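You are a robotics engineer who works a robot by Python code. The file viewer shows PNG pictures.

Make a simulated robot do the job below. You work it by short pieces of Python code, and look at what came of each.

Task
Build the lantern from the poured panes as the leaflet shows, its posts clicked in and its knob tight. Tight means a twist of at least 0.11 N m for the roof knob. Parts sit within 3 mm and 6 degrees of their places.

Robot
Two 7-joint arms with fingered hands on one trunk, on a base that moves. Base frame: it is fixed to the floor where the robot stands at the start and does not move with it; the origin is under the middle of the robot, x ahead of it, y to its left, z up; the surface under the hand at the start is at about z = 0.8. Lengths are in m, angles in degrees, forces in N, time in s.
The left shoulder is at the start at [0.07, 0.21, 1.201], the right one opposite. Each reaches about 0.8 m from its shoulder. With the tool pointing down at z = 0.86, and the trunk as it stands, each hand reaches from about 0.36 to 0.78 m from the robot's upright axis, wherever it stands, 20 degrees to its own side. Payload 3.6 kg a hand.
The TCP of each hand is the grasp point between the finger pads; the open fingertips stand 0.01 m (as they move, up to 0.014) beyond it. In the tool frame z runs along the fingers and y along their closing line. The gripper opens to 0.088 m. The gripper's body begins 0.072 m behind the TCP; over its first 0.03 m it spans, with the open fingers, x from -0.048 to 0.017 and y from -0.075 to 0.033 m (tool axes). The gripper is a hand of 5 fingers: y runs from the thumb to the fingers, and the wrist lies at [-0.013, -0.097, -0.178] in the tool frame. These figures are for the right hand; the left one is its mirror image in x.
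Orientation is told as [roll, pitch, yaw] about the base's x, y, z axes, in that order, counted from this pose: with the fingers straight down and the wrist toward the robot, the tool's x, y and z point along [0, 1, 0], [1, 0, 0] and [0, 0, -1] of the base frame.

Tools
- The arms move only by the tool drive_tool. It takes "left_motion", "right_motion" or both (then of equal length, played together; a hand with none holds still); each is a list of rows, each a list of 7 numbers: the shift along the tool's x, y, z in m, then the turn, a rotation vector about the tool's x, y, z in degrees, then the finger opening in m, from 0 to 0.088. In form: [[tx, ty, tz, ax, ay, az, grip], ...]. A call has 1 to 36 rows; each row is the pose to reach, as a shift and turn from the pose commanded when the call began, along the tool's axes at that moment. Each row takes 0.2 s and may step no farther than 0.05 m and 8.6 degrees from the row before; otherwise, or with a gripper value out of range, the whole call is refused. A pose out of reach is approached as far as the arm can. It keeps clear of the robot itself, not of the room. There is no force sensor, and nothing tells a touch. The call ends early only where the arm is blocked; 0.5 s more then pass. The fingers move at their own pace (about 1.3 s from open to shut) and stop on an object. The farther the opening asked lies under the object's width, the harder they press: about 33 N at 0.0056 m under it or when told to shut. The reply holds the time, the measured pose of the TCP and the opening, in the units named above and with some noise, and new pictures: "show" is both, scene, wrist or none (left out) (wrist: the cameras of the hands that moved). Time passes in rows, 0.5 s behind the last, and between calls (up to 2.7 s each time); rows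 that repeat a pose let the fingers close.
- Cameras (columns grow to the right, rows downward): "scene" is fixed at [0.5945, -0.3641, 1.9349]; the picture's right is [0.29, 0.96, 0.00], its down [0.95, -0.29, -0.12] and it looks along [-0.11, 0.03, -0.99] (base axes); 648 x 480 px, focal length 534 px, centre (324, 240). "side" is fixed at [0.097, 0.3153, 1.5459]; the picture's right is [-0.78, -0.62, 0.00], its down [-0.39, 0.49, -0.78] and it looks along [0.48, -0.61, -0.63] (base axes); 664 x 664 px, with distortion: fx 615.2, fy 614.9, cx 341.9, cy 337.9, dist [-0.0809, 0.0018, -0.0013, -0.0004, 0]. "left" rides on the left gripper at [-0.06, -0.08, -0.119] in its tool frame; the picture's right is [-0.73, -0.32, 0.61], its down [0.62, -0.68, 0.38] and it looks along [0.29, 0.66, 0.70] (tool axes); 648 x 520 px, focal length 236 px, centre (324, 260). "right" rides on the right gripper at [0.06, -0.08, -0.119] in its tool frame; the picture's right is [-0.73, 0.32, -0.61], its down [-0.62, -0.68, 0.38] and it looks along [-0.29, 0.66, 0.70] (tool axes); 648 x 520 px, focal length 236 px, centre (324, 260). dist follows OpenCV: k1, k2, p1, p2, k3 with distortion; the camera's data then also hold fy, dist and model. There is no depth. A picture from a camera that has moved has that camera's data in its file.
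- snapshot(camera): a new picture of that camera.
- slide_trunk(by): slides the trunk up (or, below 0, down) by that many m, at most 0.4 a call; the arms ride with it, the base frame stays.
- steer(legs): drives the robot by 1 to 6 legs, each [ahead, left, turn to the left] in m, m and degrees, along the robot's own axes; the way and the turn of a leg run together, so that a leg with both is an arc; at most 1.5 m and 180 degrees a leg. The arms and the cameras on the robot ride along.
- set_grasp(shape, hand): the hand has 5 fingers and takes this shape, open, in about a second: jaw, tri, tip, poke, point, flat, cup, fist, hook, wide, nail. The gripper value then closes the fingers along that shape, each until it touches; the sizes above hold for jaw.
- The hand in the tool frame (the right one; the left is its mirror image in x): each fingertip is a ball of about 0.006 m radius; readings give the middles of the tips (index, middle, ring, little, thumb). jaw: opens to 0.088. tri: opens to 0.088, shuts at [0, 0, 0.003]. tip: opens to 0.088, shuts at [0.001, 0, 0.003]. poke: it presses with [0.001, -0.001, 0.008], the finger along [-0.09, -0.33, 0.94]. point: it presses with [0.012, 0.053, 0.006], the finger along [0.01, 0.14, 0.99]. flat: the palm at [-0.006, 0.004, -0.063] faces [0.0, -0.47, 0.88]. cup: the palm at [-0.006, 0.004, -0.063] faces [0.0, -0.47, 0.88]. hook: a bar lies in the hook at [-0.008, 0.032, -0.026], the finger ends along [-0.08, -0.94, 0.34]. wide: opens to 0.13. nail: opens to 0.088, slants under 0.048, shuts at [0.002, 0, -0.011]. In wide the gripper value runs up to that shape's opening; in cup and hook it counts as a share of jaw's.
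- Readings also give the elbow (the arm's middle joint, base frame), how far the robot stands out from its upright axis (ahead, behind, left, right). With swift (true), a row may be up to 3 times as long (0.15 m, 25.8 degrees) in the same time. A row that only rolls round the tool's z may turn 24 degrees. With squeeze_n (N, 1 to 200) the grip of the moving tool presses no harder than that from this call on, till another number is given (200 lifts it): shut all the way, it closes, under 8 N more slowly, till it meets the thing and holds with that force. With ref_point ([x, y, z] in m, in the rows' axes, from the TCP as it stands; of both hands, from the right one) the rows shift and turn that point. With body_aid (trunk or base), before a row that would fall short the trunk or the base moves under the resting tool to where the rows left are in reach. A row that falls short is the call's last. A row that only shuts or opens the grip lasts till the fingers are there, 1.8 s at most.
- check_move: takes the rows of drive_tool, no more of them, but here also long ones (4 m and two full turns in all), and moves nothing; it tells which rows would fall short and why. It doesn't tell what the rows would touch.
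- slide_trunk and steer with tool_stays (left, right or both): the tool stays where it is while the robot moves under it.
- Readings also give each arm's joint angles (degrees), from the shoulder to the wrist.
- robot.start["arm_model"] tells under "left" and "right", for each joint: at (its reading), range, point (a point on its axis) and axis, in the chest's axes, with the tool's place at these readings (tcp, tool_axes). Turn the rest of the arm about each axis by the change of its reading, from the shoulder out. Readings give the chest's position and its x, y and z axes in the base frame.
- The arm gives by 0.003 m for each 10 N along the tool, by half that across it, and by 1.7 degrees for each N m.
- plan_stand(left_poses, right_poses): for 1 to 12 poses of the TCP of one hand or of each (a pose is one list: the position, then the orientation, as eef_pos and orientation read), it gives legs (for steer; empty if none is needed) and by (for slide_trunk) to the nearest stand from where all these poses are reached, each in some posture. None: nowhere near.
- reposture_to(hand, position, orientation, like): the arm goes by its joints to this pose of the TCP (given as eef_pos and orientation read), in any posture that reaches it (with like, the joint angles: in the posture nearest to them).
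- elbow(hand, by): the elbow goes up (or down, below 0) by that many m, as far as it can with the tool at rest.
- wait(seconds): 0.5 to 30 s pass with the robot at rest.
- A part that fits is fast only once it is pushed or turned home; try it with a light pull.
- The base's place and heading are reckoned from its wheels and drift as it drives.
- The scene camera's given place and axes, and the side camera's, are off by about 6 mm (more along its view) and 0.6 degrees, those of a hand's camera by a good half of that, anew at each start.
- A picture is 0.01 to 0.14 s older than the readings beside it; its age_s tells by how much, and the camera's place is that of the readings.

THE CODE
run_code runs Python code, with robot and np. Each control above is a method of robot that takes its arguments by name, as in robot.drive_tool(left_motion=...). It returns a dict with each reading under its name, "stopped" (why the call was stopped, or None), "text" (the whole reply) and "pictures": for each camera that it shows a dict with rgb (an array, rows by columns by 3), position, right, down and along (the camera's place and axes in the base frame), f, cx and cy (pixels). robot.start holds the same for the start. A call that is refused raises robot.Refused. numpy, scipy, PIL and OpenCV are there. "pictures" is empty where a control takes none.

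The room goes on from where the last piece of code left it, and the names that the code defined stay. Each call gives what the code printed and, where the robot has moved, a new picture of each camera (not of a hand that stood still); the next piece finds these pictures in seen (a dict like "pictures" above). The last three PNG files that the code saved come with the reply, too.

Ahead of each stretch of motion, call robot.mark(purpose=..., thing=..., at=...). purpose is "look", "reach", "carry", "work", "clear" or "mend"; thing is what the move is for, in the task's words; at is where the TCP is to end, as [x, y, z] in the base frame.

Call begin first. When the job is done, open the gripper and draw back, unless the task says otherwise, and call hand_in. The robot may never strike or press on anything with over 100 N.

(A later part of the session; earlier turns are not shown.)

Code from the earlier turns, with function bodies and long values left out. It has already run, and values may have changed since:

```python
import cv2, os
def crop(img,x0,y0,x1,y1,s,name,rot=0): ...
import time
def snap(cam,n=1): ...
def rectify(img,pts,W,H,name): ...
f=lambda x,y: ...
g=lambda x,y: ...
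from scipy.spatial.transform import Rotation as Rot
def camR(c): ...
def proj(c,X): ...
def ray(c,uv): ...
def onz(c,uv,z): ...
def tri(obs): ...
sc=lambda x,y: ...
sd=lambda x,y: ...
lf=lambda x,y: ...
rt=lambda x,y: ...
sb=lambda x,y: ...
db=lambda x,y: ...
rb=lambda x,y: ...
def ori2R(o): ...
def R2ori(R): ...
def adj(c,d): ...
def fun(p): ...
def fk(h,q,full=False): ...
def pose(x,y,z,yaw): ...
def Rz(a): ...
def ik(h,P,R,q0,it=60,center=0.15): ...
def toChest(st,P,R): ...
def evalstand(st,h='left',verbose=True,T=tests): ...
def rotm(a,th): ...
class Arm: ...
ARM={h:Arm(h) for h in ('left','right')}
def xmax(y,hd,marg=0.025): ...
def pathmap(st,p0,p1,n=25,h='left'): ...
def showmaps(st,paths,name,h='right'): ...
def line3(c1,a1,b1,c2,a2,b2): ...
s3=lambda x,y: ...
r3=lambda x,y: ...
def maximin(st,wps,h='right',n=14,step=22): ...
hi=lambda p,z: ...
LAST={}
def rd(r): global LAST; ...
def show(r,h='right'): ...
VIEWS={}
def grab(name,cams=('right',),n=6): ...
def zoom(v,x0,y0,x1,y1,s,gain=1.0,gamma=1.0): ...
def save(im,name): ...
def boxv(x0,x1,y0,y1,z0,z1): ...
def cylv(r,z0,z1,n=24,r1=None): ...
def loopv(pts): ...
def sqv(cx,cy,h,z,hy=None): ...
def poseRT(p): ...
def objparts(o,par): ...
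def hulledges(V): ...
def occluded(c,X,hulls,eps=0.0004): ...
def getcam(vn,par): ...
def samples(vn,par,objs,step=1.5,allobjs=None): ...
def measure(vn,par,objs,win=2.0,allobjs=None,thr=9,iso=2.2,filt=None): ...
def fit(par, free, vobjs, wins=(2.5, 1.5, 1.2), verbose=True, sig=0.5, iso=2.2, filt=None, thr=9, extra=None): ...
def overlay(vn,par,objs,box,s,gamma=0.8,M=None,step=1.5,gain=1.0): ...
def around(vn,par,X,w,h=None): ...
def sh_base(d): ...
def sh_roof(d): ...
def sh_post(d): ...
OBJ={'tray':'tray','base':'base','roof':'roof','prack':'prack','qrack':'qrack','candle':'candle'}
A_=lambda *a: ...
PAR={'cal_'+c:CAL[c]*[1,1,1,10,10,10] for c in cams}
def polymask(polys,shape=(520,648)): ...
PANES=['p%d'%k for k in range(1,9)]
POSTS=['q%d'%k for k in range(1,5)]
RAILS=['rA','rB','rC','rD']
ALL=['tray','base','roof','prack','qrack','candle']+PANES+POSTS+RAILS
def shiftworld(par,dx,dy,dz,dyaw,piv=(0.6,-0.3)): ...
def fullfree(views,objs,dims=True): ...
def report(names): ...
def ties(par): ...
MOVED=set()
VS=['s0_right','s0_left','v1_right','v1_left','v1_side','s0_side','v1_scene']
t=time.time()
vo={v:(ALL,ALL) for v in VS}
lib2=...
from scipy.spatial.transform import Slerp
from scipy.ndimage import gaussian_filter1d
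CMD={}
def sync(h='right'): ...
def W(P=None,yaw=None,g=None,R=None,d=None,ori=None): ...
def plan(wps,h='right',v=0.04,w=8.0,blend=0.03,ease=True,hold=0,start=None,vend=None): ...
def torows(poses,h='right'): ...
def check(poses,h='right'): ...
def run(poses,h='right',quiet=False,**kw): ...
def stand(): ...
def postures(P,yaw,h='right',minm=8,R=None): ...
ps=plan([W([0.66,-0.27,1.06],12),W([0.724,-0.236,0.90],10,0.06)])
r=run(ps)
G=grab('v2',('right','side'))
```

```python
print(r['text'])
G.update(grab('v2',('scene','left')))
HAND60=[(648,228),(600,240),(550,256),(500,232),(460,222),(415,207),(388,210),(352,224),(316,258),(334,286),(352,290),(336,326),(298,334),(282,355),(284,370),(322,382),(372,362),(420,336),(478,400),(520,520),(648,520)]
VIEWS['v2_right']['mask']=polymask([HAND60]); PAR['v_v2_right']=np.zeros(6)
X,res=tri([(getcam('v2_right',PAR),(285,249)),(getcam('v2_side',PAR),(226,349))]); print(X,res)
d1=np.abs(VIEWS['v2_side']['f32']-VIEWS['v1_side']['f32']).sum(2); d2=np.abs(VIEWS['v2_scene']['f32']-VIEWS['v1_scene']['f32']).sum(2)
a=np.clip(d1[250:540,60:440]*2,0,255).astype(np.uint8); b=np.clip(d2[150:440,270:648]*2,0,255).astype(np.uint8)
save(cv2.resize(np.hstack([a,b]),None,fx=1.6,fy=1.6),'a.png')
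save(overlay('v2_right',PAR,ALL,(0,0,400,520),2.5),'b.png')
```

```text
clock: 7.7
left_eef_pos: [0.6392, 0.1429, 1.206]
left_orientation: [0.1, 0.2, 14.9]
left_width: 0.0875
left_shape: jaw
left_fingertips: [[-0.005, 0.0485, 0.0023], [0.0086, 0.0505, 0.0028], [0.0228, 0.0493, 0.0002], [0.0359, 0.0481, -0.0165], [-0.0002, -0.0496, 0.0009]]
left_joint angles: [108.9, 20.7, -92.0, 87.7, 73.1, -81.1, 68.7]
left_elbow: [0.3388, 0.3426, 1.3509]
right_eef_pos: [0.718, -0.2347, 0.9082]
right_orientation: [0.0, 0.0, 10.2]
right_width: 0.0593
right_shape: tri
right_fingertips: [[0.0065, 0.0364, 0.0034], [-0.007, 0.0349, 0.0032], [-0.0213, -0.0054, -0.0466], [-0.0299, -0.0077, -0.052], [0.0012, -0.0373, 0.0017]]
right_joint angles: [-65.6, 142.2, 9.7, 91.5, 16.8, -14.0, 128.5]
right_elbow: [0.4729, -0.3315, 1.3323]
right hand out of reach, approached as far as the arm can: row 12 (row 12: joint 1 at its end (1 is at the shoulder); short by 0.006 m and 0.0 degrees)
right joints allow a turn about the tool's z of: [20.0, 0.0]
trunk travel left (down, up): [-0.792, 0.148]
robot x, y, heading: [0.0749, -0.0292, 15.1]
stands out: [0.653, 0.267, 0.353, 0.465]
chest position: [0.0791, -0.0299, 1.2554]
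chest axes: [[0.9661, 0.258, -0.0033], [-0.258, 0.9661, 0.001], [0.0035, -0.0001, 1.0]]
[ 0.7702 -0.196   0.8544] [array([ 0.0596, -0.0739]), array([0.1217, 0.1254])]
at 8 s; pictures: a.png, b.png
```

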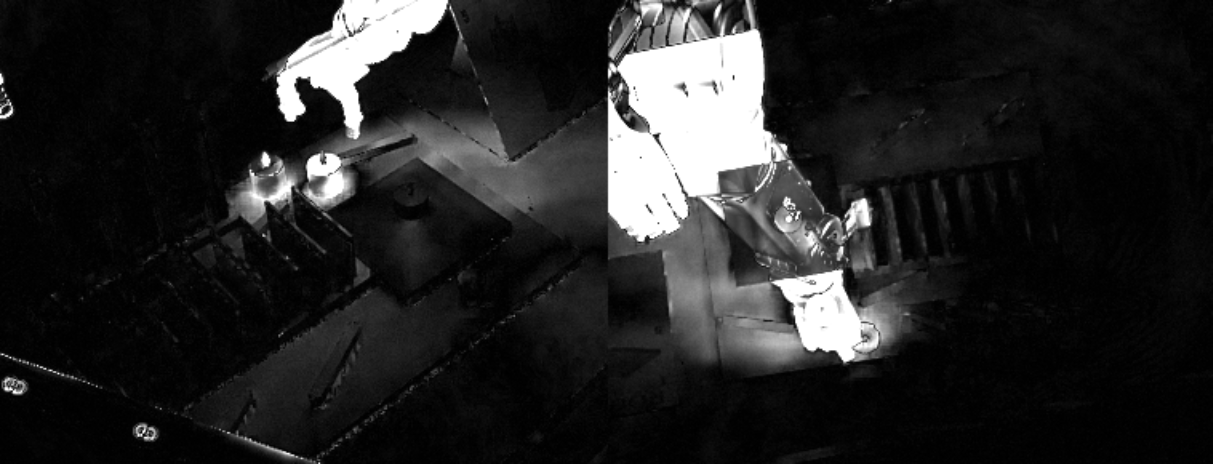

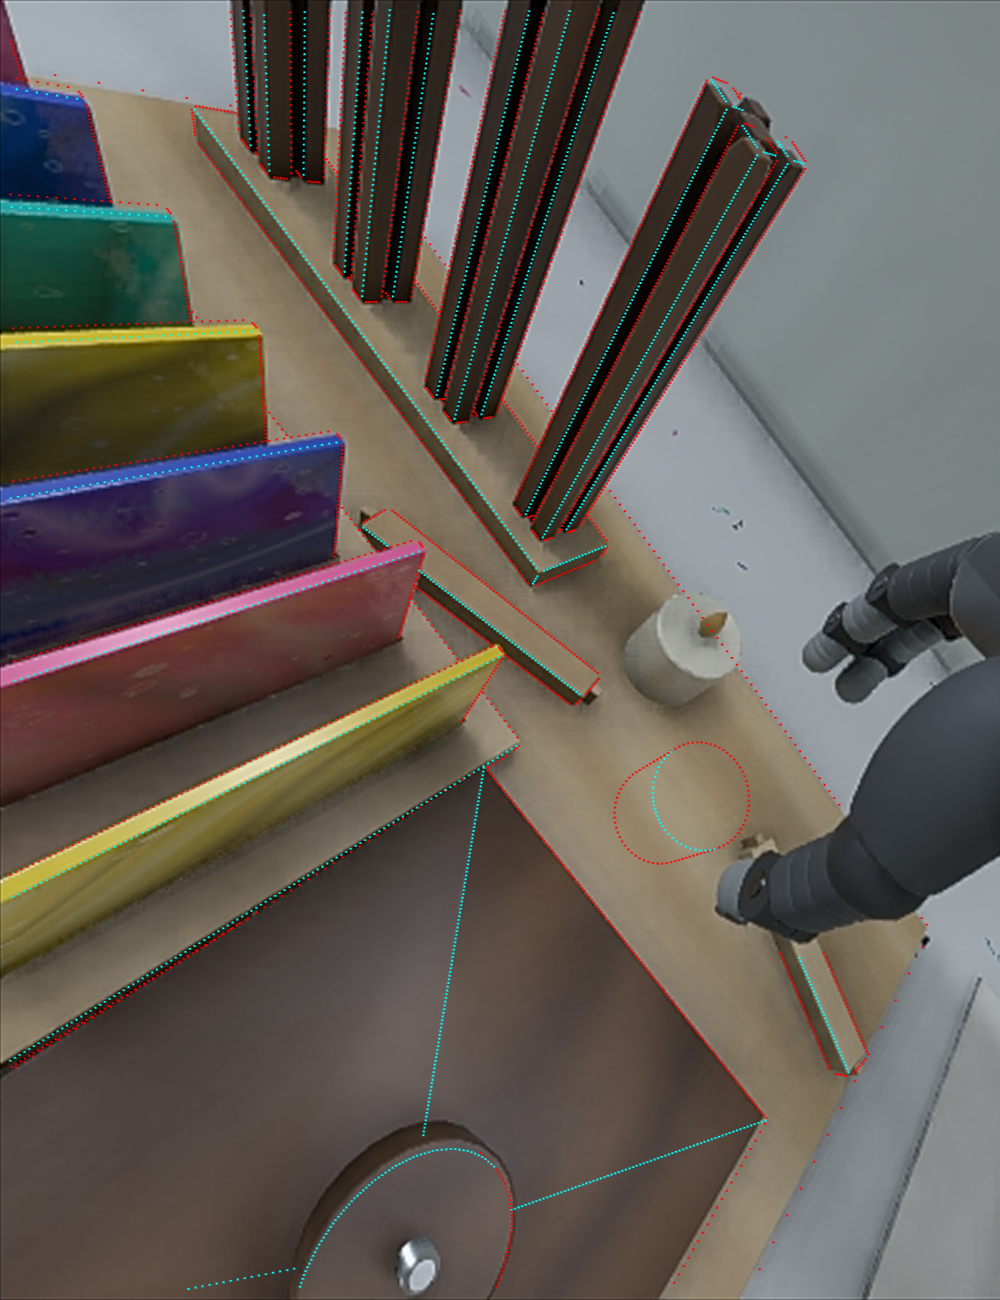

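```python
PAR['candle'][:2]=[0.7702,-0.196]
NOC=[o for o in ALL if o!='candle']
M,SD=fit(PAR,{'v_v2_right':(range(6),np.zeros(6),[.002]*3+[.05]*3)},{'v2_right':(NOC,ALL)},wins=(4,3,2))
VS=['s0_right','s0_left','v1_right','v1_left','v2_side','s0_side','v1_scene','v2_right']
VIEWS['v2_side']['mask']=VIEWS['v1_side']['mask']|polymask([[(228,300),(400,20),(664,0),(600,220),(430,140),(340,260),(290,340),(240,330)]],(664,664))
vo={v:(NOC,NOC) for v in VS}; vo['s0_side']=(['base'],NOC); vo['v2_right']=(ALL,ALL); vo['v2_side']=(ALL,ALL)
M,SD=fit(PAR,fullfree(VS,ALL),vo,wins=(2.5,1.5,1.2),extra=ties)
report(['cal_right','v_v1_right','v_v2_right','candle','d_candle','d_post','d_pane','d_rail','q1','p1','base','tray','d_roof'])
print(SD['cal_right'])
postures([0.770,-0.194,0.832],10,minm=2)
```

```text
v2_right 3993 med|r| 0.21 inl 0.77
   s0_right 2902 med|r| 0.11 inl 0.94
   s0_left 2541 med|r| 0.09 inl 0.95
   v1_right 3275 med|r| 0.11 inl 0.94
   v1_left 2374 med|r| 0.11 inl 0.96
   v2_side 2962 med|r| 0.10 inl 0.96
   s0_side 309 med|r| 0.07 inl 0.97
   v1_scene 2085 med|r| 0.14 inl 0.88
   v2_right 4000 med|r| 0.11 inl 0.88
cal_right [-1.09  0.91 -5.43] [ 0.06 -0.12 -0.02]
v_v1_right [-0.27  0.42  0.11] [ 0.02 -0.05  0.01]
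v_v2_right [ 0.24 -0.37 -0.28] [-0.02  0.03 -0.  ]
candle [ 0.7743 -0.1972  0.808 ] [0. 0. 0.]
d_candle [18.88 33.3 ]
d_post [  8.93   1.95   4.   159.94]
d_pane [49.23  1.59 66.  ]
d_rail [44.97  5.67 11.33]
q1 [ 0.7731 -0.1216  0.8209] [-7.91 -0.01  0.09]
p1 [ 0.6461 -0.157   0.878 ] [81.44  0.    0.21]
base [ 0.4355 -0.7033  0.8244] [-24.31   0.     0.  ]
tray [ 0.6453 -0.1274  0.808 ] [-8.55  0.    0.  ]
d_roof [75.5   1.98 17.51 23.74 39.57]
[0.0015 0.0015 0.0015 0.0157 0.013  0.0168]
d 0.538
    -135 3 9 [  85   38 -138   64   56  -16   75] [ 0.49 -0.31  1.21]
    -120 3 27 [  77   43 -120   64   56  -23   62] [ 0.47 -0.34  1.19]
    -105 3 46 [  67   45 -100   64   53  -29   51] [ 0.46 -0.35  1.16]
    -90 3 45 [ 56  45 -79  64  49 -36  42] [ 0.44 -0.35  1.13]
    -75 3 39 [ 46  42 -60  64  43 -42  33] [ 0.43 -0.35  1.1 ]
    -60 3 34 [ 38  38 -42  64  37 -47  24] [ 0.41 -0.33  1.07]
    -45 3 29 [ 33  31 -26  64  30 -51  15] [ 0.4  -0.31  1.04]
    -30 3 25 [ 30  24 -12  64  23 -55   6] [ 0.39 -0.28  1.03]
    -15 3 23 [ 29  16   1  64  16 -58  -4] [ 0.39 -0.25  1.01]
    0 3 21 [ 30   8  14  64   8 -59 -13] [ 0.38 -0.22  1.01]
    15 3 21 [ 33   1  27  64   0 -60 -22] [ 0.39 -0.18  1.01]
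    30 3 17 [ 37  -5  40  64  -8 -59 -32] [ 0.39 -0.15  1.03]
    45 3 12 [ 43 -11  53  64 -16 -58 -41] [ 0.4  -0.12  1.04]
    60 3 8 [ 50 -15  68  64 -23 -55 -50] [ 0.42 -0.1   1.07]
    75 3 6 [ 58 -17  83  64 -30 -51 -59] [ 0.43 -0.09  1.1 ]
    90 3 6 [ 66 -17  98  64 -37 -47 -68] [ 0.45 -0.08  1.13]
    105 3 8 [ 74 -15 113  64 -43 -42 -77] [ 0.46 -0.09  1.16]
    120 3 12 [ 80 -11 127  64 -49 -36 -86] [ 0.48 -0.1   1.19]
    135 3 6 [ 86  -5 141  64 -53 -29 -96] [ 0.49 -0.12  1.21]
at 8 s; pictures: none, as the robot has not moved
```

```python
def jpath(q0,q1,n=9,h='right'):
    st=stand(); M=Rz(st[2]); o=np.array([st[0],st[1],st[3]])
    for t in np.linspace(0,1,n):
        P,R,pts,_=fk(h,np.array(q0)*(1-t)+np.array(q1)*t,True)
        Rw=M@R
        print('   %.2f'%t,np.round(M@P+o,3),'ori',np.round(R2ori(Rw)).astype(int),'wrist',np.round(M@pts[5]+o,2),'elbow',np.round(M@pts[3]+o,2))
def nearest(P,yaw,like,h='right',minm=6,R=None):
    Q,m,el,d=ARM[h].solve(*toChest(stand(),P,ori2R([0,0,yaw]) if R is None else R))
    Q=Q.reshape(-1,7); m=m.ravel(); Dd=np.where(m>minm,np.linalg.norm(Q-np.array(like),axis=1),1e9); i=Dd.argmin(); return Q[i],m[i]
qn=np.array(LAST['right_joint angles'])
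for P0,P1,like in [([0.718,-0.235,0.908],[0.74,-0.22,1.03],[40,55,-45,75,50,-50,35]),([0.62,-0.27,1.10],[0.70,-0.24,1.10],[70,50,-90,85,70,-60,50])]:
    q0,m0=nearest(P0,10,qn,minm=0); q1,m1=nearest(P1,10,like); print(np.round(q0),np.round(q1),m1); jpath(q0,q1)
```

```text
[-66. 146.   6.  91.   5. -13. 145.] [ 52.  59. -46.  94.  53. -69.  33.] 12.210040927340515
   0.00 [ 0.718 -0.235  0.908] ori [ 0  0 10] wrist [ 0.62 -0.26  1.09] elbow [ 0.48 -0.31  1.34]
   0.12 [ 0.765 -0.349  1.002] ori [ -7 -14   1] wrist [ 0.63 -0.34  1.15] elbow [ 0.44 -0.37  1.37]
   0.25 [ 0.762 -0.452  1.063] ori [-10 -23  -9] wrist [ 0.61 -0.41  1.19] elbow [ 0.38 -0.43  1.38]
   0.38 [ 0.734 -0.523  1.078] ori [-10 -25 -19] wrist [ 0.59 -0.45  1.2 ] elbow [ 0.34 -0.47  1.35]
   0.50 [ 0.707 -0.548  1.054] ori [ -8 -22 -27] wrist [ 0.57 -0.47  1.18] elbow [ 0.31 -0.5   1.31]
   0.62 [ 0.698 -0.521  1.014] ori [ -6 -15 -28] wrist [ 0.58 -0.45  1.16] elbow [ 0.3  -0.5   1.25]
   0.75 [ 0.709 -0.447  0.986] ori [ -3  -7 -22] wrist [ 0.6  -0.4   1.15] elbow [ 0.32 -0.49  1.2 ]
   0.88 [ 0.728 -0.34   0.989] ori [ 0 -2 -9] wrist [ 0.63 -0.33  1.16] elbow [ 0.36 -0.46  1.17]
   1.00 [ 0.74 -0.22  1.03] ori [ 0  0 10] wrist [ 0.65 -0.25  1.21] elbow [ 0.41 -0.42  1.16]
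[-16. 147. -17. 122.  65.  -8.  83.] [ 83.  73. -78. 104.  67. -66.  40.] 14.670482452594172
   0.00 [ 0.62 -0.27  1.1 ] ori [ 0  0 10] wrist [ 0.53 -0.3   1.28] elbow [ 0.34 -0.36  1.49]
   0.12 [ 0.634 -0.339  1.129] ori [ 0 -7  1] wrist [ 0.52 -0.35  1.29] elbow [ 0.29 -0.41  1.47]
   0.25 [ 0.634 -0.391  1.134] ori [  2 -10  -7] wrist [ 0.51 -0.39  1.29] elbow [ 0.26 -0.46  1.44]
   0.38 [ 0.632 -0.418  1.119] ori [  5 -10 -12] wrist [ 0.5  -0.42  1.28] elbow [ 0.24 -0.49  1.39]
   0.50 [ 0.637 -0.416  1.095] ori [  7  -7 -14] wrist [ 0.51 -0.42  1.26] elbow [ 0.25 -0.51  1.34]
   0.62 [ 0.65  -0.39   1.074] ori [  9  -5 -12] wrist [ 0.53 -0.41  1.24] elbow [ 0.27 -0.51  1.29]
   0.75 [ 0.667 -0.346  1.066] ori [ 8 -2 -6] wrist [ 0.56 -0.37  1.24] elbow [ 0.3  -0.5   1.26]
   0.88 [ 0.686 -0.293  1.074] ori [ 6 -1  1] wrist [ 0.59 -0.33  1.25] elbow [ 0.34 -0.49  1.24]
   1.00 [ 0.7  -0.24  1.1 ] ori [ 0  0 10] wrist [ 0.61 -0.27  1.28] elbow [ 0.39 -0.46  1.25]
at 8 s; pictures: none, as the robot has not moved
```

```python
for P0,y0,P1,like in [([0.60,-0.29,1.12],10,[0.66,-0.22,1.13],[90,75,-85,104,67,-66,40]),([0.62,-0.29,1.13],20,[0.70,-0.22,1.13],[90,75,-85,104,67,-66,40])]:
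    q0,m0=nearest(P0,y0,[-30,140,0,120,50,-10,90],minm=0); q1,m1=nearest(P1,10,like); print(np.round(q0),m0,np.round(q1),m1); jpath(q0,q1)
ps=plan([W([0.66,-0.27,1.03],12),W([0.60,-0.29,1.13],15)])
print(check(ps))
```

```text
[ -4. 140. -21. 125.  88. -15.  54.] 6.730349798629078 [ 92.  75. -82. 114.  68. -72.  47.] 9.063488475229008
   0.00 [ 0.6  -0.29  1.12] ori [ 0  0 10] wrist [ 0.51 -0.32  1.3 ] elbow [ 0.29 -0.4   1.48]
   0.12 [ 0.6   -0.336  1.13 ] ori [ 2 -3  3] wrist [ 0.5  -0.36  1.3 ] elbow [ 0.26 -0.44  1.45]
   0.25 [ 0.597 -0.362  1.124] ori [ 5 -3 -3] wrist [ 0.49 -0.39  1.29] elbow [ 0.24 -0.48  1.41]
   0.38 [ 0.598 -0.368  1.11 ] ori [ 8 -2 -6] wrist [ 0.49 -0.4   1.28] elbow [ 0.23 -0.5   1.37]
   0.50 [ 0.604 -0.355  1.095] ori [11 -1 -5] wrist [ 0.5  -0.39  1.27] elbow [ 0.24 -0.51  1.32]
   0.62 [ 0.617 -0.328  1.086] ori [12  1 -3] wrist [ 0.52 -0.37  1.26] elbow [ 0.26 -0.51  1.28]
   0.75 [ 0.631 -0.292  1.088] ori [10  1  1] wrist [ 0.54 -0.34  1.26] elbow [ 0.3  -0.51  1.26]
   0.88 [ 0.647 -0.254  1.103] ori [7 1 6] wrist [ 0.56 -0.3   1.28] elbow [ 0.34 -0.49  1.25]
   1.00 [ 0.66 -0.22  1.13] ori [ 0  0 10] wrist [ 0.57 -0.25  1.31] elbow [ 0.38 -0.47  1.26]
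[  2. 119. -13. 118.  97. -34.  25.] 26.350843608101002 [ 92.  70. -83. 104.  69. -70.  42.] 11.1937830902246
   0.00 [ 0.62 -0.29  1.13] ori [ 0  0 20] wrist [ 0.53 -0.34  1.31] elbow [ 0.29 -0.47  1.4 ]
   0.12 [ 0.621 -0.321  1.127] ori [ 3 -1 14] wrist [ 0.53 -0.37  1.3 ] elbow [ 0.27 -0.49  1.37]
   0.25 [ 0.624 -0.336  1.116] ori [ 6 -1  9] wrist [ 0.53 -0.38  1.29] elbow [ 0.27 -0.5   1.34]
   0.38 [ 0.629 -0.336  1.103] ori [9 0 7] wrist [ 0.54 -0.39  1.28] elbow [ 0.27 -0.51  1.3 ]
   0.50 [ 0.639 -0.322  1.092] ori [10  1  6] wrist [ 0.55 -0.38  1.27] elbow [ 0.29 -0.51  1.27]
   0.62 [ 0.652 -0.299  1.088] ori [11  1  7] wrist [ 0.57 -0.35  1.26] elbow [ 0.31 -0.5   1.25]
   0.75 [ 0.668 -0.271  1.092] ori [9 2 8] wrist [ 0.58 -0.32  1.27] elbow [ 0.34 -0.49  1.24]
   0.88 [ 0.684 -0.244  1.106] ori [6 1 9] wrist [ 0.6  -0.29  1.28] elbow [ 0.37 -0.47  1.25]
   1.00 [ 0.7  -0.22  1.13] ori [ 0  0 10] wrist [ 0.61 -0.25  1.31] elbow [ 0.4  -0.45  1.26]
every row is in reach
right fingertips at the last pose, as now bent (base frame): [[0.629, -0.273, 1.134], [0.631, -0.287, 1.135], [0.595, -0.311, 1.184], [0.597, -0.32, 1.19], [0.56, -0.299, 1.136]]
at 8 s; pictures: scene, side
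```

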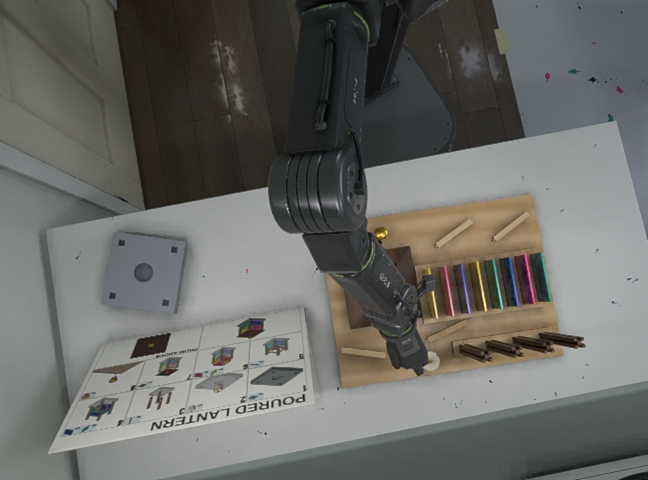

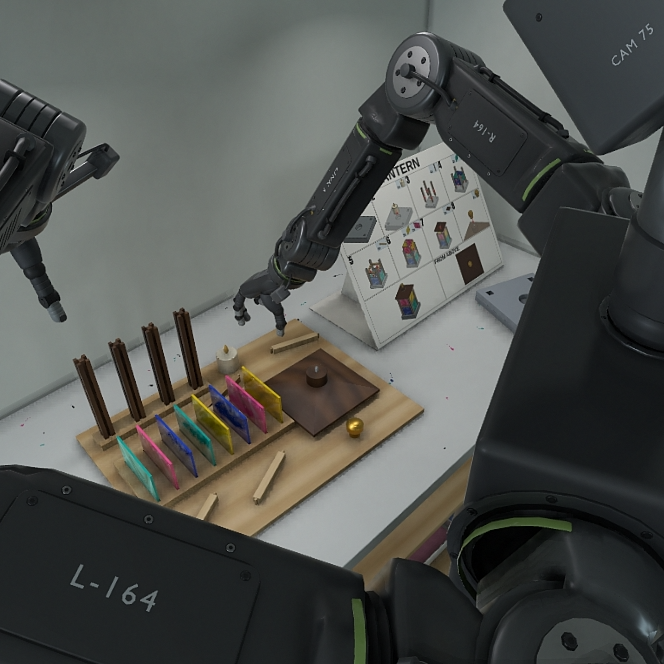

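```python
def leafclear(P):
    # signed distance to the leaflet (a slab), small when near
    a=np.array([0.596,-0.408,0.805]); u=np.array([-0.049,-0.416,0]); v=np.array([0.150,-0.018,0.259])
    s=np.clip((P-a)@u/(u@u),0,1); t=np.clip((P-a)@v/(v@v),0,1)
    return np.linalg.norm(P-(a+s*u+t*v))
def jclear(q0,q1,below=0.0,h='right'):
    st=stand(); M=Rz(st[2]); o=np.array([st[0],st[1],st[3]]); dm=9; zm=9
    for t in np.linspace(0,1,30):
        P,R=fk(h,np.array(q0)*(1-t)+np.array(q1)*t); P=M@P+o; R=M@R
        for x in ([0,0.05,0.005],[-0.04,0.03,-0.04],[0,-0.05,0.005],[0.05,0,below],[-0.05,0,below]):
            dm=min(dm,leafclear(P+R@x)); zm=min(zm,(P+R@x)[2])
    return round(dm,3),round(zm,3)
robot.mark(purpose='mend',thing='arm posture for the candle',at=[0.68,-0.22,1.10])
sync('right'); CMD['right']['g']=0.06
r=run(plan([W([0.66,-0.27,1.03],14),W([0.60,-0.29,1.12],20)]))
q0=np.array(r['right_joint angles']); q1,m1=nearest([0.68,-0.22,1.10],10,[85,70,-85,100,65,-65,42])
cl=jclear(q0,q1); print(q1,m1,cl)
if cl[0]>0.06 and cl[1]>1.03:
    r=rd(robot.reposture_to(hand='right',position=[0.68,-0.22,1.10],orientation=[0,0,10],like=[float(v) for v in q1])); show(r)
    sync('right')
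    print(check(plan([W([0.765,-0.20,0.93],10),W([0.774,-0.195,0.832],10)])))
```

```text
t 9.9 pos [ 0.5987 -0.2909  1.1191] [0.1, 0.1, 19.9] err mm [-1.3 -0.9 -0.9] deg [ 0.1  0.1 -0.1] w 0.0591 q [-8, 147, -25, 123, -13, 6, 148] cz 1.2559
[ 82.4821  72.9136 -77.3842 109.8549  64.4344 -68.5909  45.2988] 12.40914943657458 (np.float64(0.067), np.float64(1.076))
t 12.7 stop None right [ 0.6799 -0.2196  1.0993] [0.0, 0.0, 10.0] w 0.0591 q [80.7, 72.8, -74.4, 110.7, 64.1, -70.1, 45.4] chestz 1.2542
every row is in reach
right fingertips at the last pose, as now bent (base frame): [[0.808, -0.182, 0.829], [0.811, -0.196, 0.83], [0.772, -0.217, 0.879], [0.772, -0.226, 0.885], [0.738, -0.202, 0.831]]
at 13 s; pictures: scene, right, side
```

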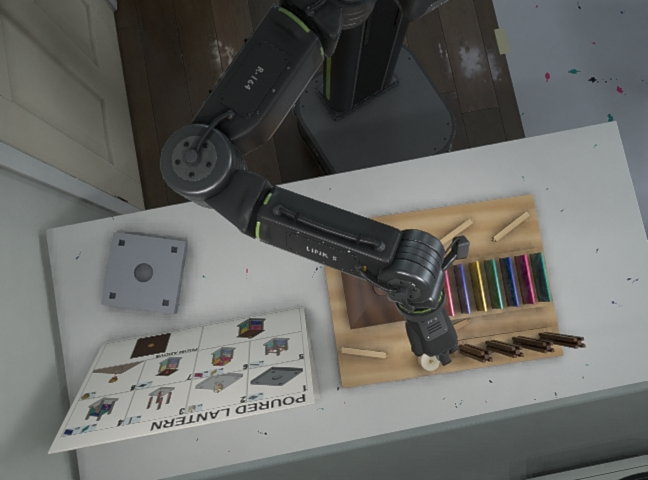

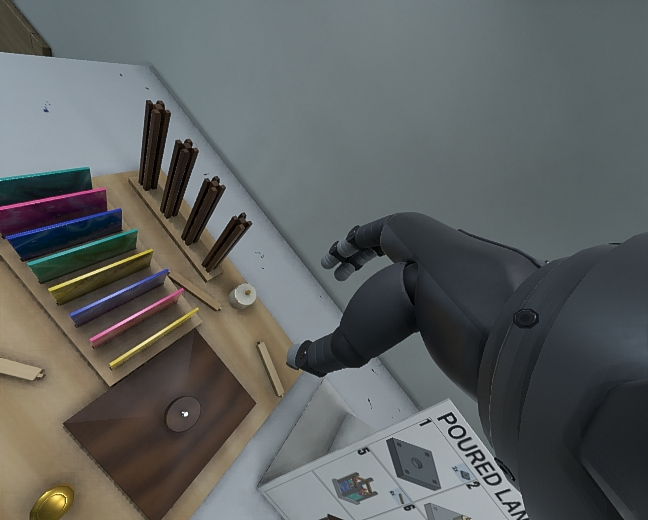

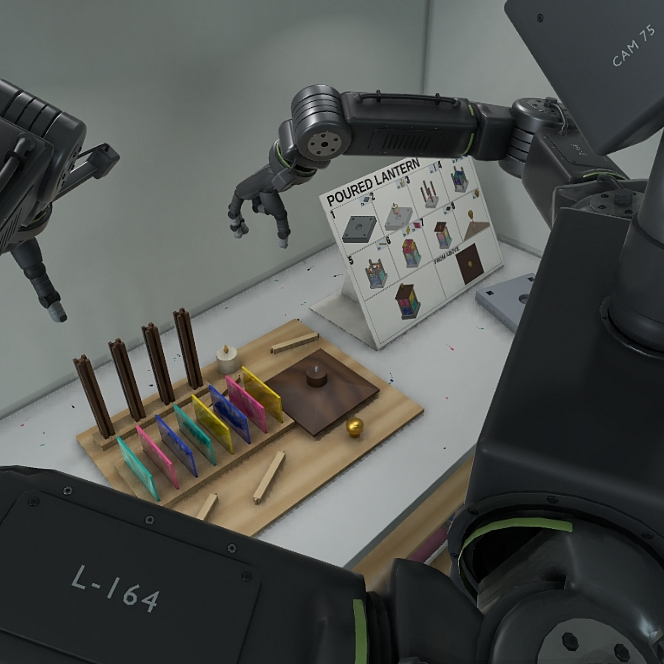

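```python
def addview(name,mask=None,cams=('right',),n=5):
    G=grab(name,cams,n)
    if 'right' in cams:
        VIEWS[name+'_right']['mask']=mask; PAR['v_'+name+'_right']=np.zeros(6)
    return G
def loc(vn,objs,wins=(3,2,1.3),sp=.001,verbose=True,allobjs=None):
    return fit(PAR,{'v_'+vn:(range(6),np.zeros(6),[sp]*3+[.03]*3)},{vn:(objs,allobjs or ALL)},wins=wins,verbose=verbose)
m60=polymask([HAND60])
addview('v3',m60)
robot.mark(purpose='reach',thing='candle',at=[0.774,-0.195,0.832])
r=run(plan([W([0.765,-0.203,0.95],5),W([0.7743,-0.1955,0.875],5,0.056)]))
addview('v4',m60)
for v in ('v3_right','v4_right'):
    loc(v,NOC); report(['v_'+v])
M,SD=fit(PAR,{'candle':([0,1],None,.01)},{'v4_right':(['candle'],ALL),'v3_right':(['candle'],ALL)}); report(['candle'])
```

```text
t 14.8 pos [ 0.7741 -0.1971  0.8768] [-0.1, 0.1, 4.9] err mm [-0.2 -1.6  1.8] deg [-0.1  0.1 -0.1] w 0.0557 q [61, 49, -81, 72, 46, -44, 50] cz 1.2558
   v3_right 3845 med|r| 0.13 inl 0.95
v_v3_right [ 0.57 -1.58 -0.46] [-0.09  0.09 -0.14]
   v4_right 2888 med|r| 0.16 inl 0.84
v_v4_right [-0.07 -0.74  0.78] [-0.02 -0.13 -0.05]
   v4_right 109 med|r| 0.14 inl 0.92
   v3_right 48 med|r| 0.14 inl 0.96
candle [ 0.7741 -0.1973  0.808 ] [0. 0. 0.]
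at 15 s; pictures: scene, right, side
```

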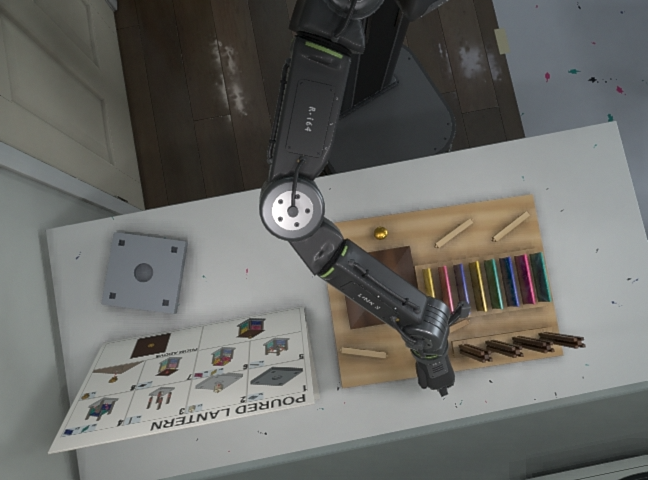

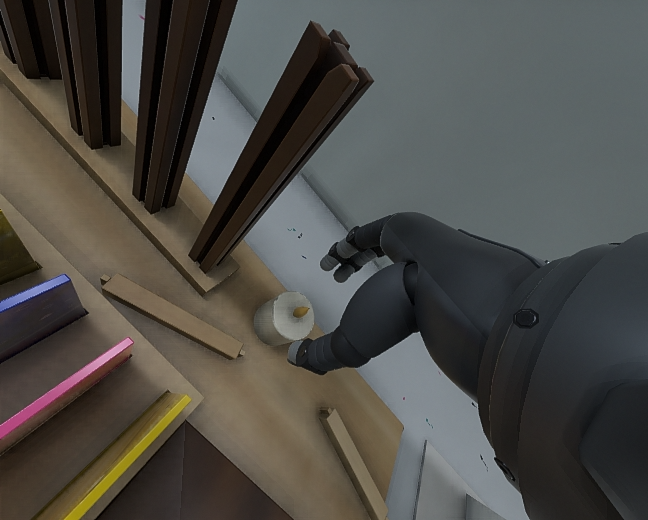

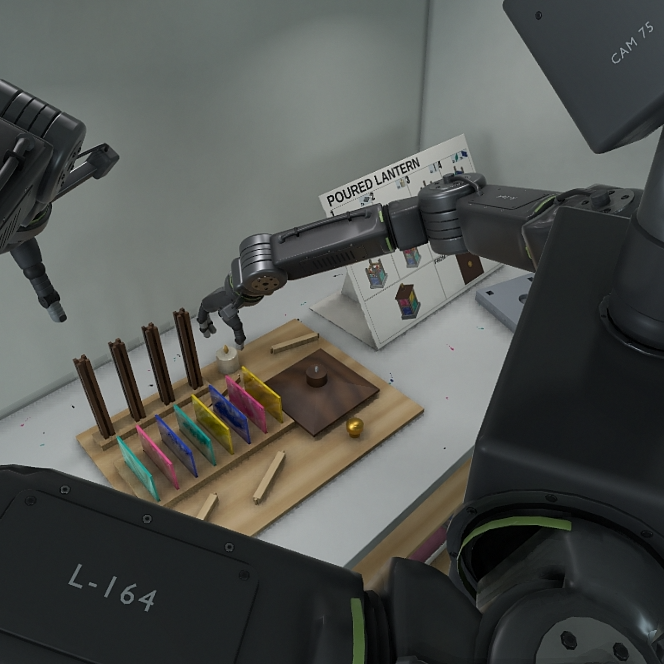

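```python
robot.mark(purpose='reach',thing='candle',at=[0.774,-0.197,0.834])
r=run(plan([W([0.7741,-0.1968,0.834],5,0.052)],v=0.02)+[(A_(0.7741,-0.1968,0.834),ori2R([0,0,5]),0.0)],squeeze_n=15)
print(r['right_fingertips'])
addview('v5',m60)
ps=plan([W([0.765,-0.205,0.92],5),W([0.62,-0.28,0.95],0),W([0.52,-0.43,0.94],-10),W([0.4355,-0.7033,0.885],-24.3)])
txt=check(ps+plan([W([0.4355,-0.7033,0.84])],start=dict(P=ps[-1][0],R=ps[-1][1],g=0))); print(len(ps),txt)
if 0.03<r['right_width']<0.042 and txt.startswith('every'):
    robot.mark(purpose='carry',thing='candle',at=[0.4355,-0.7033,0.842])
    r=run(ps)
    addview('v6',m60,('right','side'))
```

```text
t 17.4 pos [ 0.7724 -0.1979  0.8349] [-0.1, 0.1, 4.9] err mm [-1.7 -1.1  0.9] deg [-0.1  0.1 -0.1] w 0.0312 q [58, 45, -83, 65, 45, -38, 51] cz 1.2558
[[0.0081, 0.0225, 0.0025], [-0.0079, 0.0196, 0.0031], [-0.0215, -0.0058, -0.0486], [-0.0302, -0.0067, -0.054], [-0.0005, -0.0222, 0.0015]]
20 every row is in reach
right fingertips at the last pose, as now bent (base frame): [[0.459, -0.706, 0.838], [0.451, -0.719, 0.838], [0.422, -0.72, 0.89], [0.417, -0.728, 0.895], [0.416, -0.695, 0.839]]
t 22.0 pos [ 0.434  -0.7036  0.8862] [-0.3, 0.2, -24.3] err mm [-1.5 -0.3  1.2] deg [-0.2  0.3  0. ] w 0.0291 q [52, 107, -118, 73, 35, 13, 83] cz 1.2567
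at 22 s; pictures: scene, right, side
```

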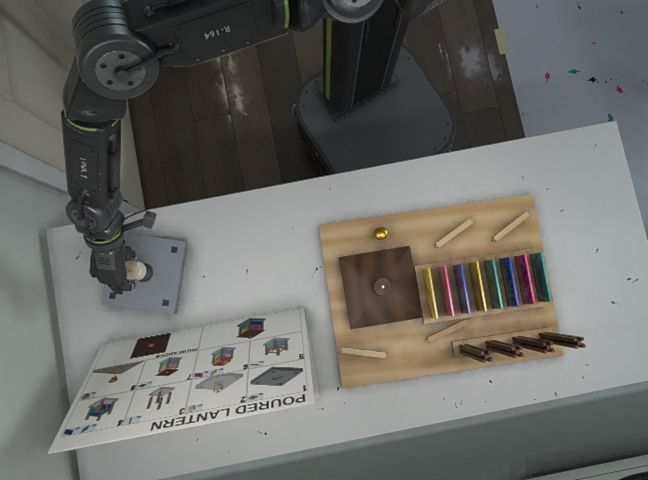

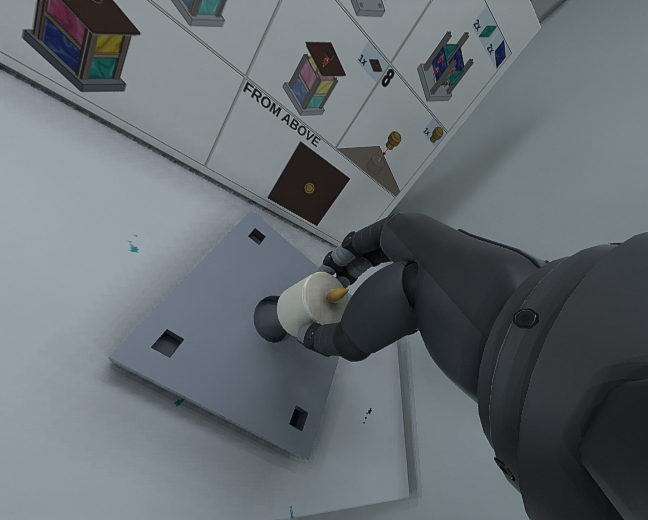

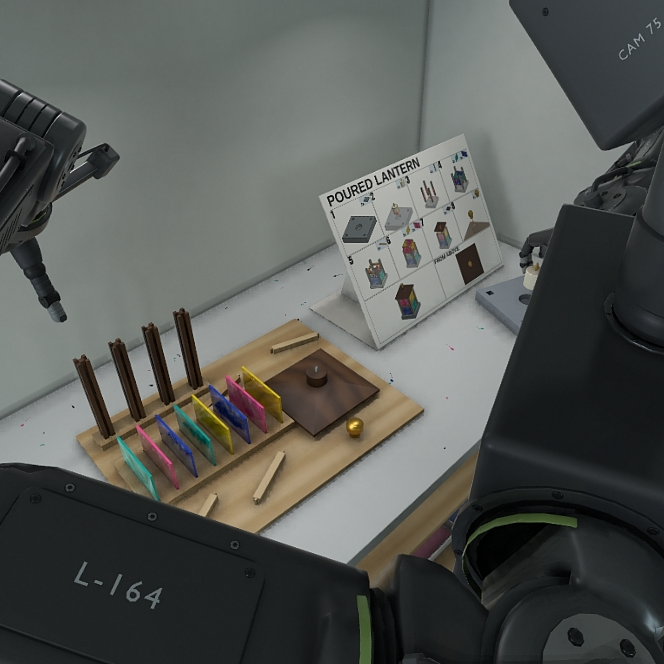

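```python
print(LAST['right_fingertips'])
HANDC=[(648,228),(600,240),(550,256),(500,232),(460,222),(415,207),(388,210),(345,230),(316,268),(345,285),(352,296),(338,318),(300,322),(296,345),(322,360),(358,366),(420,336),(478,400),(520,520),(648,520)]
mC=polymask([HANDC]); VIEWS['v5_right']['mask']=mC; VIEWS['v6_right']['mask']=mC
def toolpose(vn):
    # true tool pose in the model's world, from the located camera
    v=VIEWS[vn]; c=getcam(vn,PAR); c0=adj(v,PAR['cal_right']*[1,1,1,.1,.1,.1])
    dR=camR(c)@camR(c0).T
    return c['position']+dR@(v['tcp']-c0['position']),dR@ori2R(v['ori'])
MOVED={'candle'}
PAR['candle']=A_(0.4345,-0.7036,0.8862-0.0265,0,0,0)
M,SD=fit(PAR,{'base':([0,1,2,3],None,[.003,.003,.001,1])},{'v6_right':(['base'],['base','candle'])},wins=(6,4,2.5,1.5))
report(['base'])
M,SD=fit(PAR,{'candle':(range(6),None,[.003,.003,.002,1e-3,4,4])},{'v6_right':(['candle'],['base','candle'])},wins=(5,3,2,1.5))
report(['candle']); print(SD)
save(overlay('v6_right',PAR,['base','candle'],(100,200,400,470),4),'a.png')
```

```text
[[0.0063, 0.0206, 0.0036], [-0.008, 0.0188, 0.0034], [-0.021, -0.0042, -0.0545], [-0.0311, -0.0051, -0.0587], [-0.0005, -0.0222, 0.0015]]
   v6_right 472 med|r| 0.14 inl 0.89
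base [ 0.4344 -0.7021  0.8238] [-24.36   0.     0.  ]
   v6_right 92 med|r| 0.14 inl 0.84
candle [ 0.432  -0.7025  0.8603] [0.   3.04 1.27]
{'candle': array([0.0002, 0.0002, 0.0004, 0.001 , 0.2373, 0.3444])}
at 22 s; pictures: a.png
```

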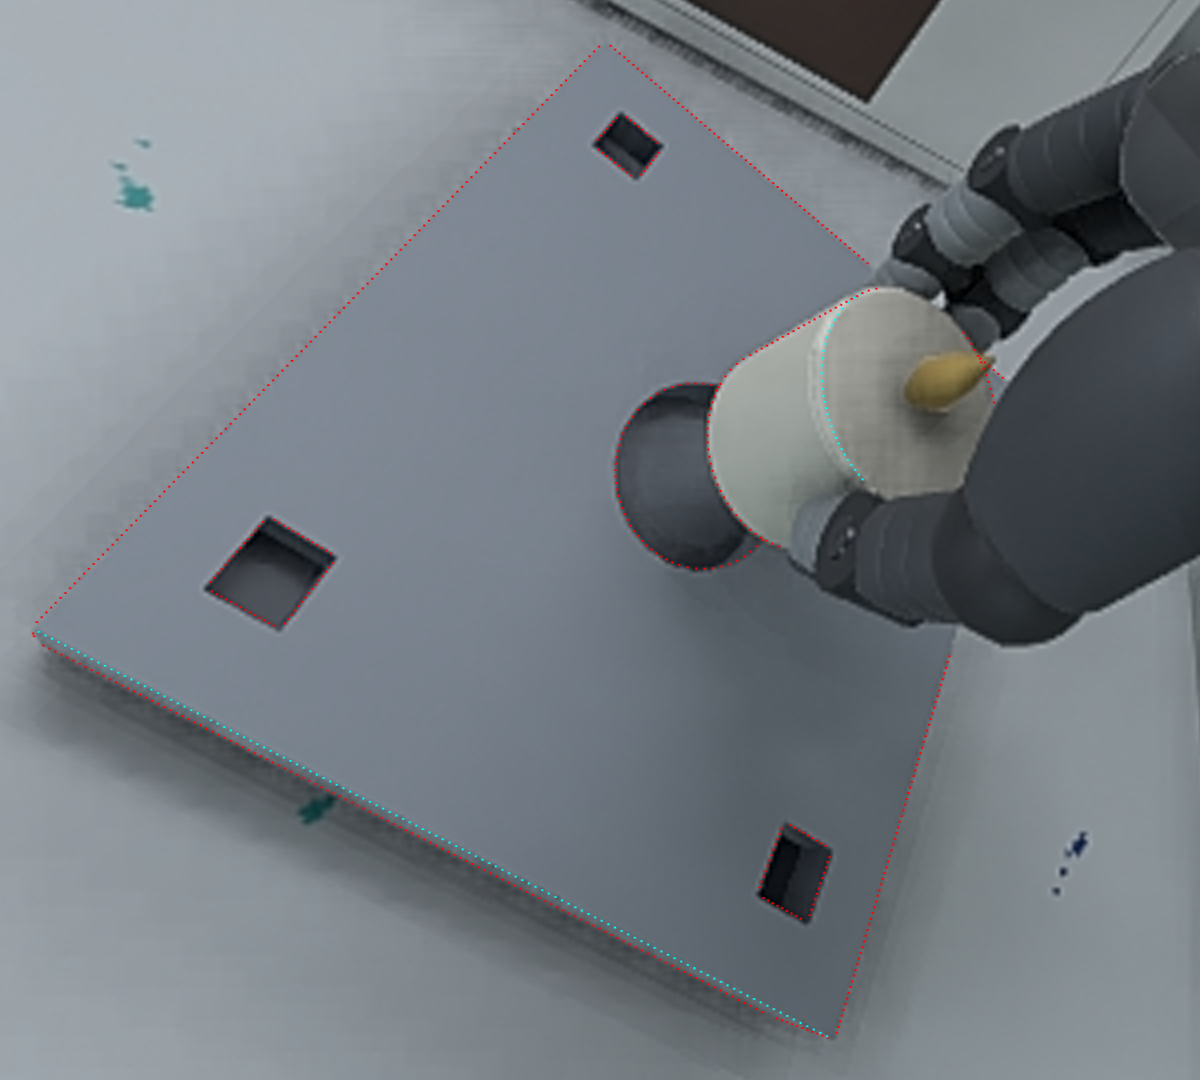

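```python
loc('v5_right',NOC,allobjs=NOC)
VS=['s0_right','s0_left','v1_right','v1_left','v2_side','s0_side','v1_scene','v2_right','v3_right','v4_right','v5_right','v6_right']
vo={v:(NOC,NOC) for v in VS}; vo['s0_side']=(['base'],NOC); vo['v6_right']=(['base'],['base','candle'])
t=time.time()
M,SD=fit(PAR,fullfree(VS,NOC),vo,wins=(2,1.5,1.2),extra=ties)
print(time.time()-t)
report(['cal_right']+['v_v%d_right'%k for k in range(1,7)]+['d_post','d_pane','d_rail','d_base','q1','q2','q3','q4','p1','base','tray','qrack','prack'])
print(SD['cal_right'])
M,SD=fit(PAR,{'candle':(range(6),None,[.003,.003,.002,1e-3,4,4])},{'v6_right':(['candle'],['base','candle'])},wins=(3,2,1.5))
report(['candle']); print(toolpose('v6_right')[0])
```

```text
v5_right 2095 med|r| 0.17 inl 0.83
   s0_right 2865 med|r| 0.12 inl 0.94
   s0_left 2516 med|r| 0.09 inl 0.95
   v1_right 3265 med|r| 0.13 inl 0.94
   v1_left 2388 med|r| 0.11 inl 0.96
   v2_side 2932 med|r| 0.09 inl 0.96
   s0_side 309 med|r| 0.08 inl 0.97
   v1_scene 2115 med|r| 0.14 inl 0.87
   v2_right 3949 med|r| 0.13 inl 0.90
   v3_right 3845 med|r| 0.11 inl 0.96
   v4_right 2932 med|r| 0.12 inl 0.87
   v5_right 2102 med|r| 0.11 inl 0.90
   v6_right 495 med|r| 0.11 inl 0.97
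28.70751428604126
cal_right [-1.67 -0.57 -4.84] [ 0.04 -0.08 -0.03]
v_v1_right [-0.55  0.73  0.37] [ 0.01 -0.07  0.03]
v_v2_right [ 0.01  0.37 -0.42] [0.   0.05 0.04]
v_v3_right [ 0.38 -0.59 -0.29] [-0.04  0.06 -0.1 ]
v_v4_right [-0.3   0.18  0.48] [ 0.03 -0.09  0.01]
v_v5_right [ 0.22 -0.58 -0.22] [-0.04  0.02  0.01]
v_v6_right [ 0.2  -0.1  -0.08] [0.04 0.03 0.02]
d_post [  8.96   2.06   4.   159.84]
d_pane [49.2  1.6 66. ]
d_rail [45.01  5.64 11.35]
d_base [74.94 23.27 55.02  6.4  19.89]
q1 [ 0.7736 -0.1207  0.8206] [-8.03  0.02  0.04]
q2 [ 0.7818 -0.0662  0.8206] [-8.59  0.07  0.03]
q3 [ 0.79   -0.0119  0.8206] [-9.5   0.07  0.03]
q4 [0.7981 0.0425 0.8207] [-9.25  0.04  0.09]
p1 [ 0.6467 -0.1561  0.8776] [81.45  0.    0.19]
base [ 0.436  -0.7018  0.8241] [-24.35   0.     0.  ]
tray [ 0.646  -0.1265  0.8077] [-8.58  0.    0.  ]
qrack [ 0.7857 -0.0391  0.8204] [-8.59  0.    0.  ]
prack [ 0.6634 -0.0454  0.8213] [-8.6  0.   0. ]
[0.0012 0.0011 0.0012 0.0099 0.0082 0.0104]
   v6_right 95 med|r| 0.15 inl 0.82
candle [ 0.4337 -0.7021  0.8606] [0.   2.98 1.28]
[ 0.4341 -0.7037  0.8865]
at 22 s; pictures: none, as the robot has not moved
```

```python
def target_cmd(pnow,pdes,h='right'):
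    Rp,tp=poseRT(pnow); Rd,td=poseRT(pdes); D=Rd@Rp.T; c=CMD[h]
    return D@(c['P']-tp)+td, D@c['R']
def predict(o,c0,h='right'):
    # move a held object's model along with the commanded motion since c0
    Rp,tp=poseRT(PAR[o]); D=CMD[h]['R']@c0['R'].T
    setpose(o,D@Rp,D@(tp-c0['P'])+CMD[h]['P'])
def setpose(o,R,t):
    z=R[:,2]; ax=np.cross([0,0,1],z); s=np.linalg.norm(ax); rv=ax/max(s,1e-12)*np.arctan2(s,z[2])
    Ry=Rot.from_rotvec(rv).as_matrix().T@R; yaw=np.degrees(np.arctan2(Ry[1,0],Ry[0,0])); l=np.degrees(Rz(yaw).T@rv)
    PAR[o]=A_(*t,yaw,l[0],l[1])
b=PAR['base']
P,R=target_cmd(PAR['candle'],A_(b[0],b[1],b[2]+0.004,0,0,0)); c0=dict(CMD['right'])
r=run(plan([W(P,R=R)],v=0.015)); predict('candle',c0)
addview('v7',mC)
loc('v7_right',['base'],allobjs=['base','candle']); report(['v_v7_right'])
M,SD=fit(PAR,{'candle':(range(6),None,[.002,.002,.001,1e-3,2,2])},{'v7_right':(['candle'],['base','candle'])},wins=(3,2,1.5))
report(['candle','base'])
```

```text
t 23.3 pos [ 0.4373 -0.7026  0.853 ] [-2.1, -2.2, -24.1] err mm [ 0.  -0.9  0.4] deg [0.2 0.1 0.2] w 0.0292 q [78, 106, -138, 70, 43, 8, 68] cz 1.2566
   v7_right 573 med|r| 0.10 inl 0.94
v_v7_right [-1.17  0.64 -0.26] [ 0.08  0.19 -0.07]
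   v7_right 87 med|r| 0.18 inl 0.83
candle [ 0.438  -0.7003  0.8281] [ 0.   -0.35 -0.47]
base [ 0.436  -0.7018  0.8241] [-24.35   0.     0.  ]
at 23 s; pictures: scene, right, side
```

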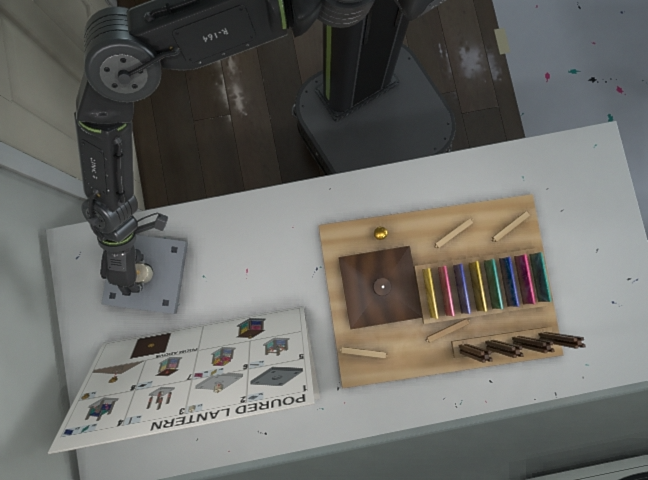

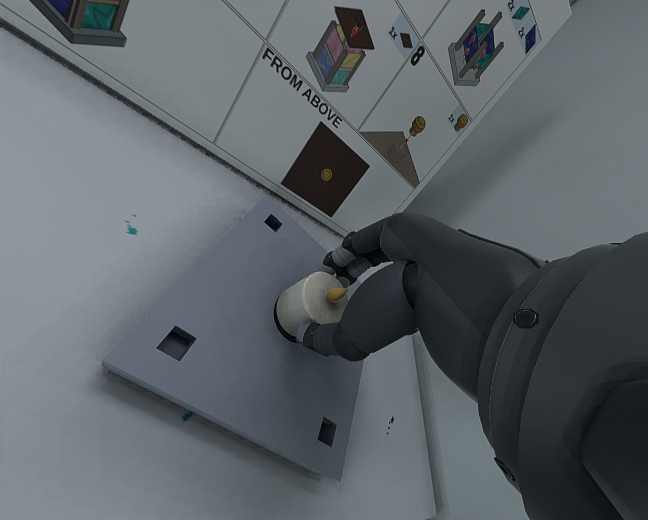

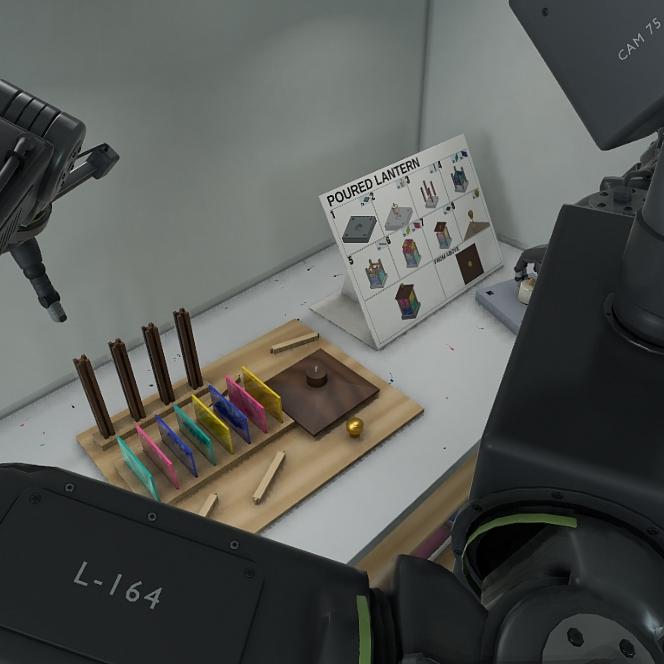

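```python
def candle_meas(name):
    addview(name,mC,n=3)
    loc(name+'_right',['base'],allobjs=['base','candle'],verbose=False)
    M,SD=fit(PAR,{'candle':(range(6),None,[.002,.002,.001,1e-3,1,1])},{name+'_right':(['candle'],['base','candle'])},wins=(3,2,1.5),verbose=False)
    print('candle-base mm',np.round((PAR['candle'][:3]-PAR['base'][:3])*1000,2),PAR['candle'][4:],'tool',toolpose(name+'_right')[0],'vs cmd',np.round((toolpose(name+'_right')[0]-CMD['right']['P'])*1000,2))
d=A_(b[0],b[1],b[2]+0.0015)-PAR['candle'][:3]; c0=dict(CMD['right'])
r=run(plan([W(d=d)],hold=1)); predict('candle',c0)
candle_meas('v8')
```

```text
t 23.8 pos [ 0.4361 -0.7025  0.8511] [-2.1, -2.2, -24.1] err mm [0.8 0.6 1. ] deg [0.2 0.1 0.2] w 0.0292 q [79, 106, -140, 70, 43, 9, 68] cz 1.2567
candle-base mm [0.57 1.75 1.55] [1.3064 0.733 ] tool [ 0.4364 -0.7034  0.8506] vs cmd [ 1.1  -0.29  0.49]
at 24 s; pictures: scene, side
```

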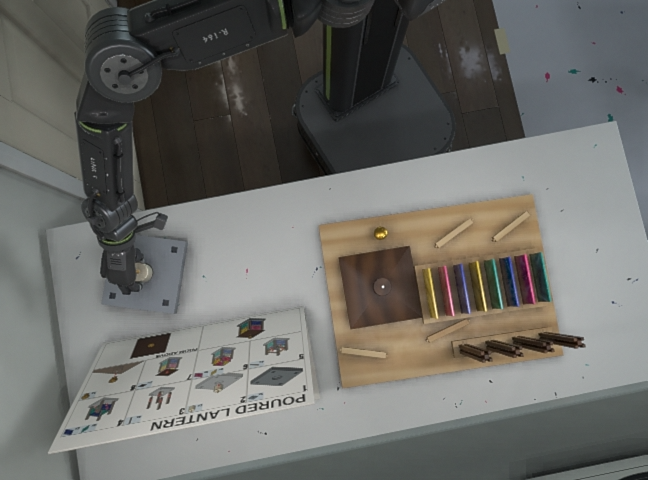

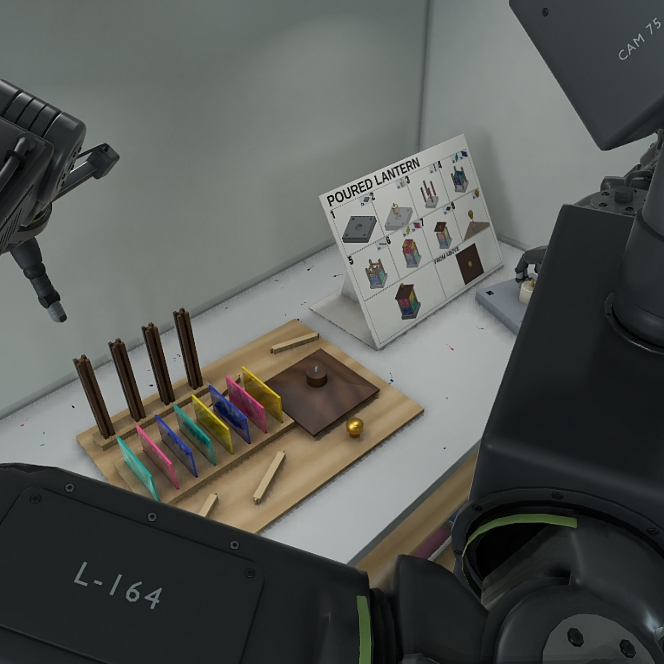

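```python
def inhand(o,vn):
    P,R=toolpose(vn); Rp,tp=poseRT(PAR[o]); return R.T@Rp,R.T@(tp-P)
def fromhand(o,vn,IH):
    P,R=toolpose(vn); setpose(o,R@IH[0],R@IH[1]+P)
PAR['candle']=A_(0.4337,-0.7021,0.8606,0,2.98,1.28); IH=inhand('candle','v6_right'); print(IH[1])
ims=[]
for vn in ('v6_right','v7_right','v8_right'):
    fromhand('candle',vn,IH); print(vn,toolpose(vn)[0],R2ori(toolpose(vn)[1]),np.round((PAR['candle'][:3]-PAR['base'][:3])*1000,2),PAR['candle'][3:])
    ims.append(overlay(vn,PAR,['base','candle'],(255,262,335,352),6))
save(np.hstack(ims),'a.png')
```

```text
[ 0.0014 -0.001   0.0259]
v6_right [ 0.4341 -0.7037  0.8865] [ -0.2951   0.1535 -24.2995] [-2.33 -0.34 36.5 ] [0.   2.98 1.28]
v7_right [ 0.4368 -0.7021  0.8526] [ -2.2476  -2.3565 -24.071 ] [ 1.03 -0.03  2.55] [ 0.1982  0.1683 -0.2049]
v8_right [ 0.4364 -0.7034  0.8506] [ -2.5293  -1.8204 -24.172 ] [ 0.34 -1.3   0.52] [0.0861 0.1319 0.3996]
at 24 s; pictures: a.png
```

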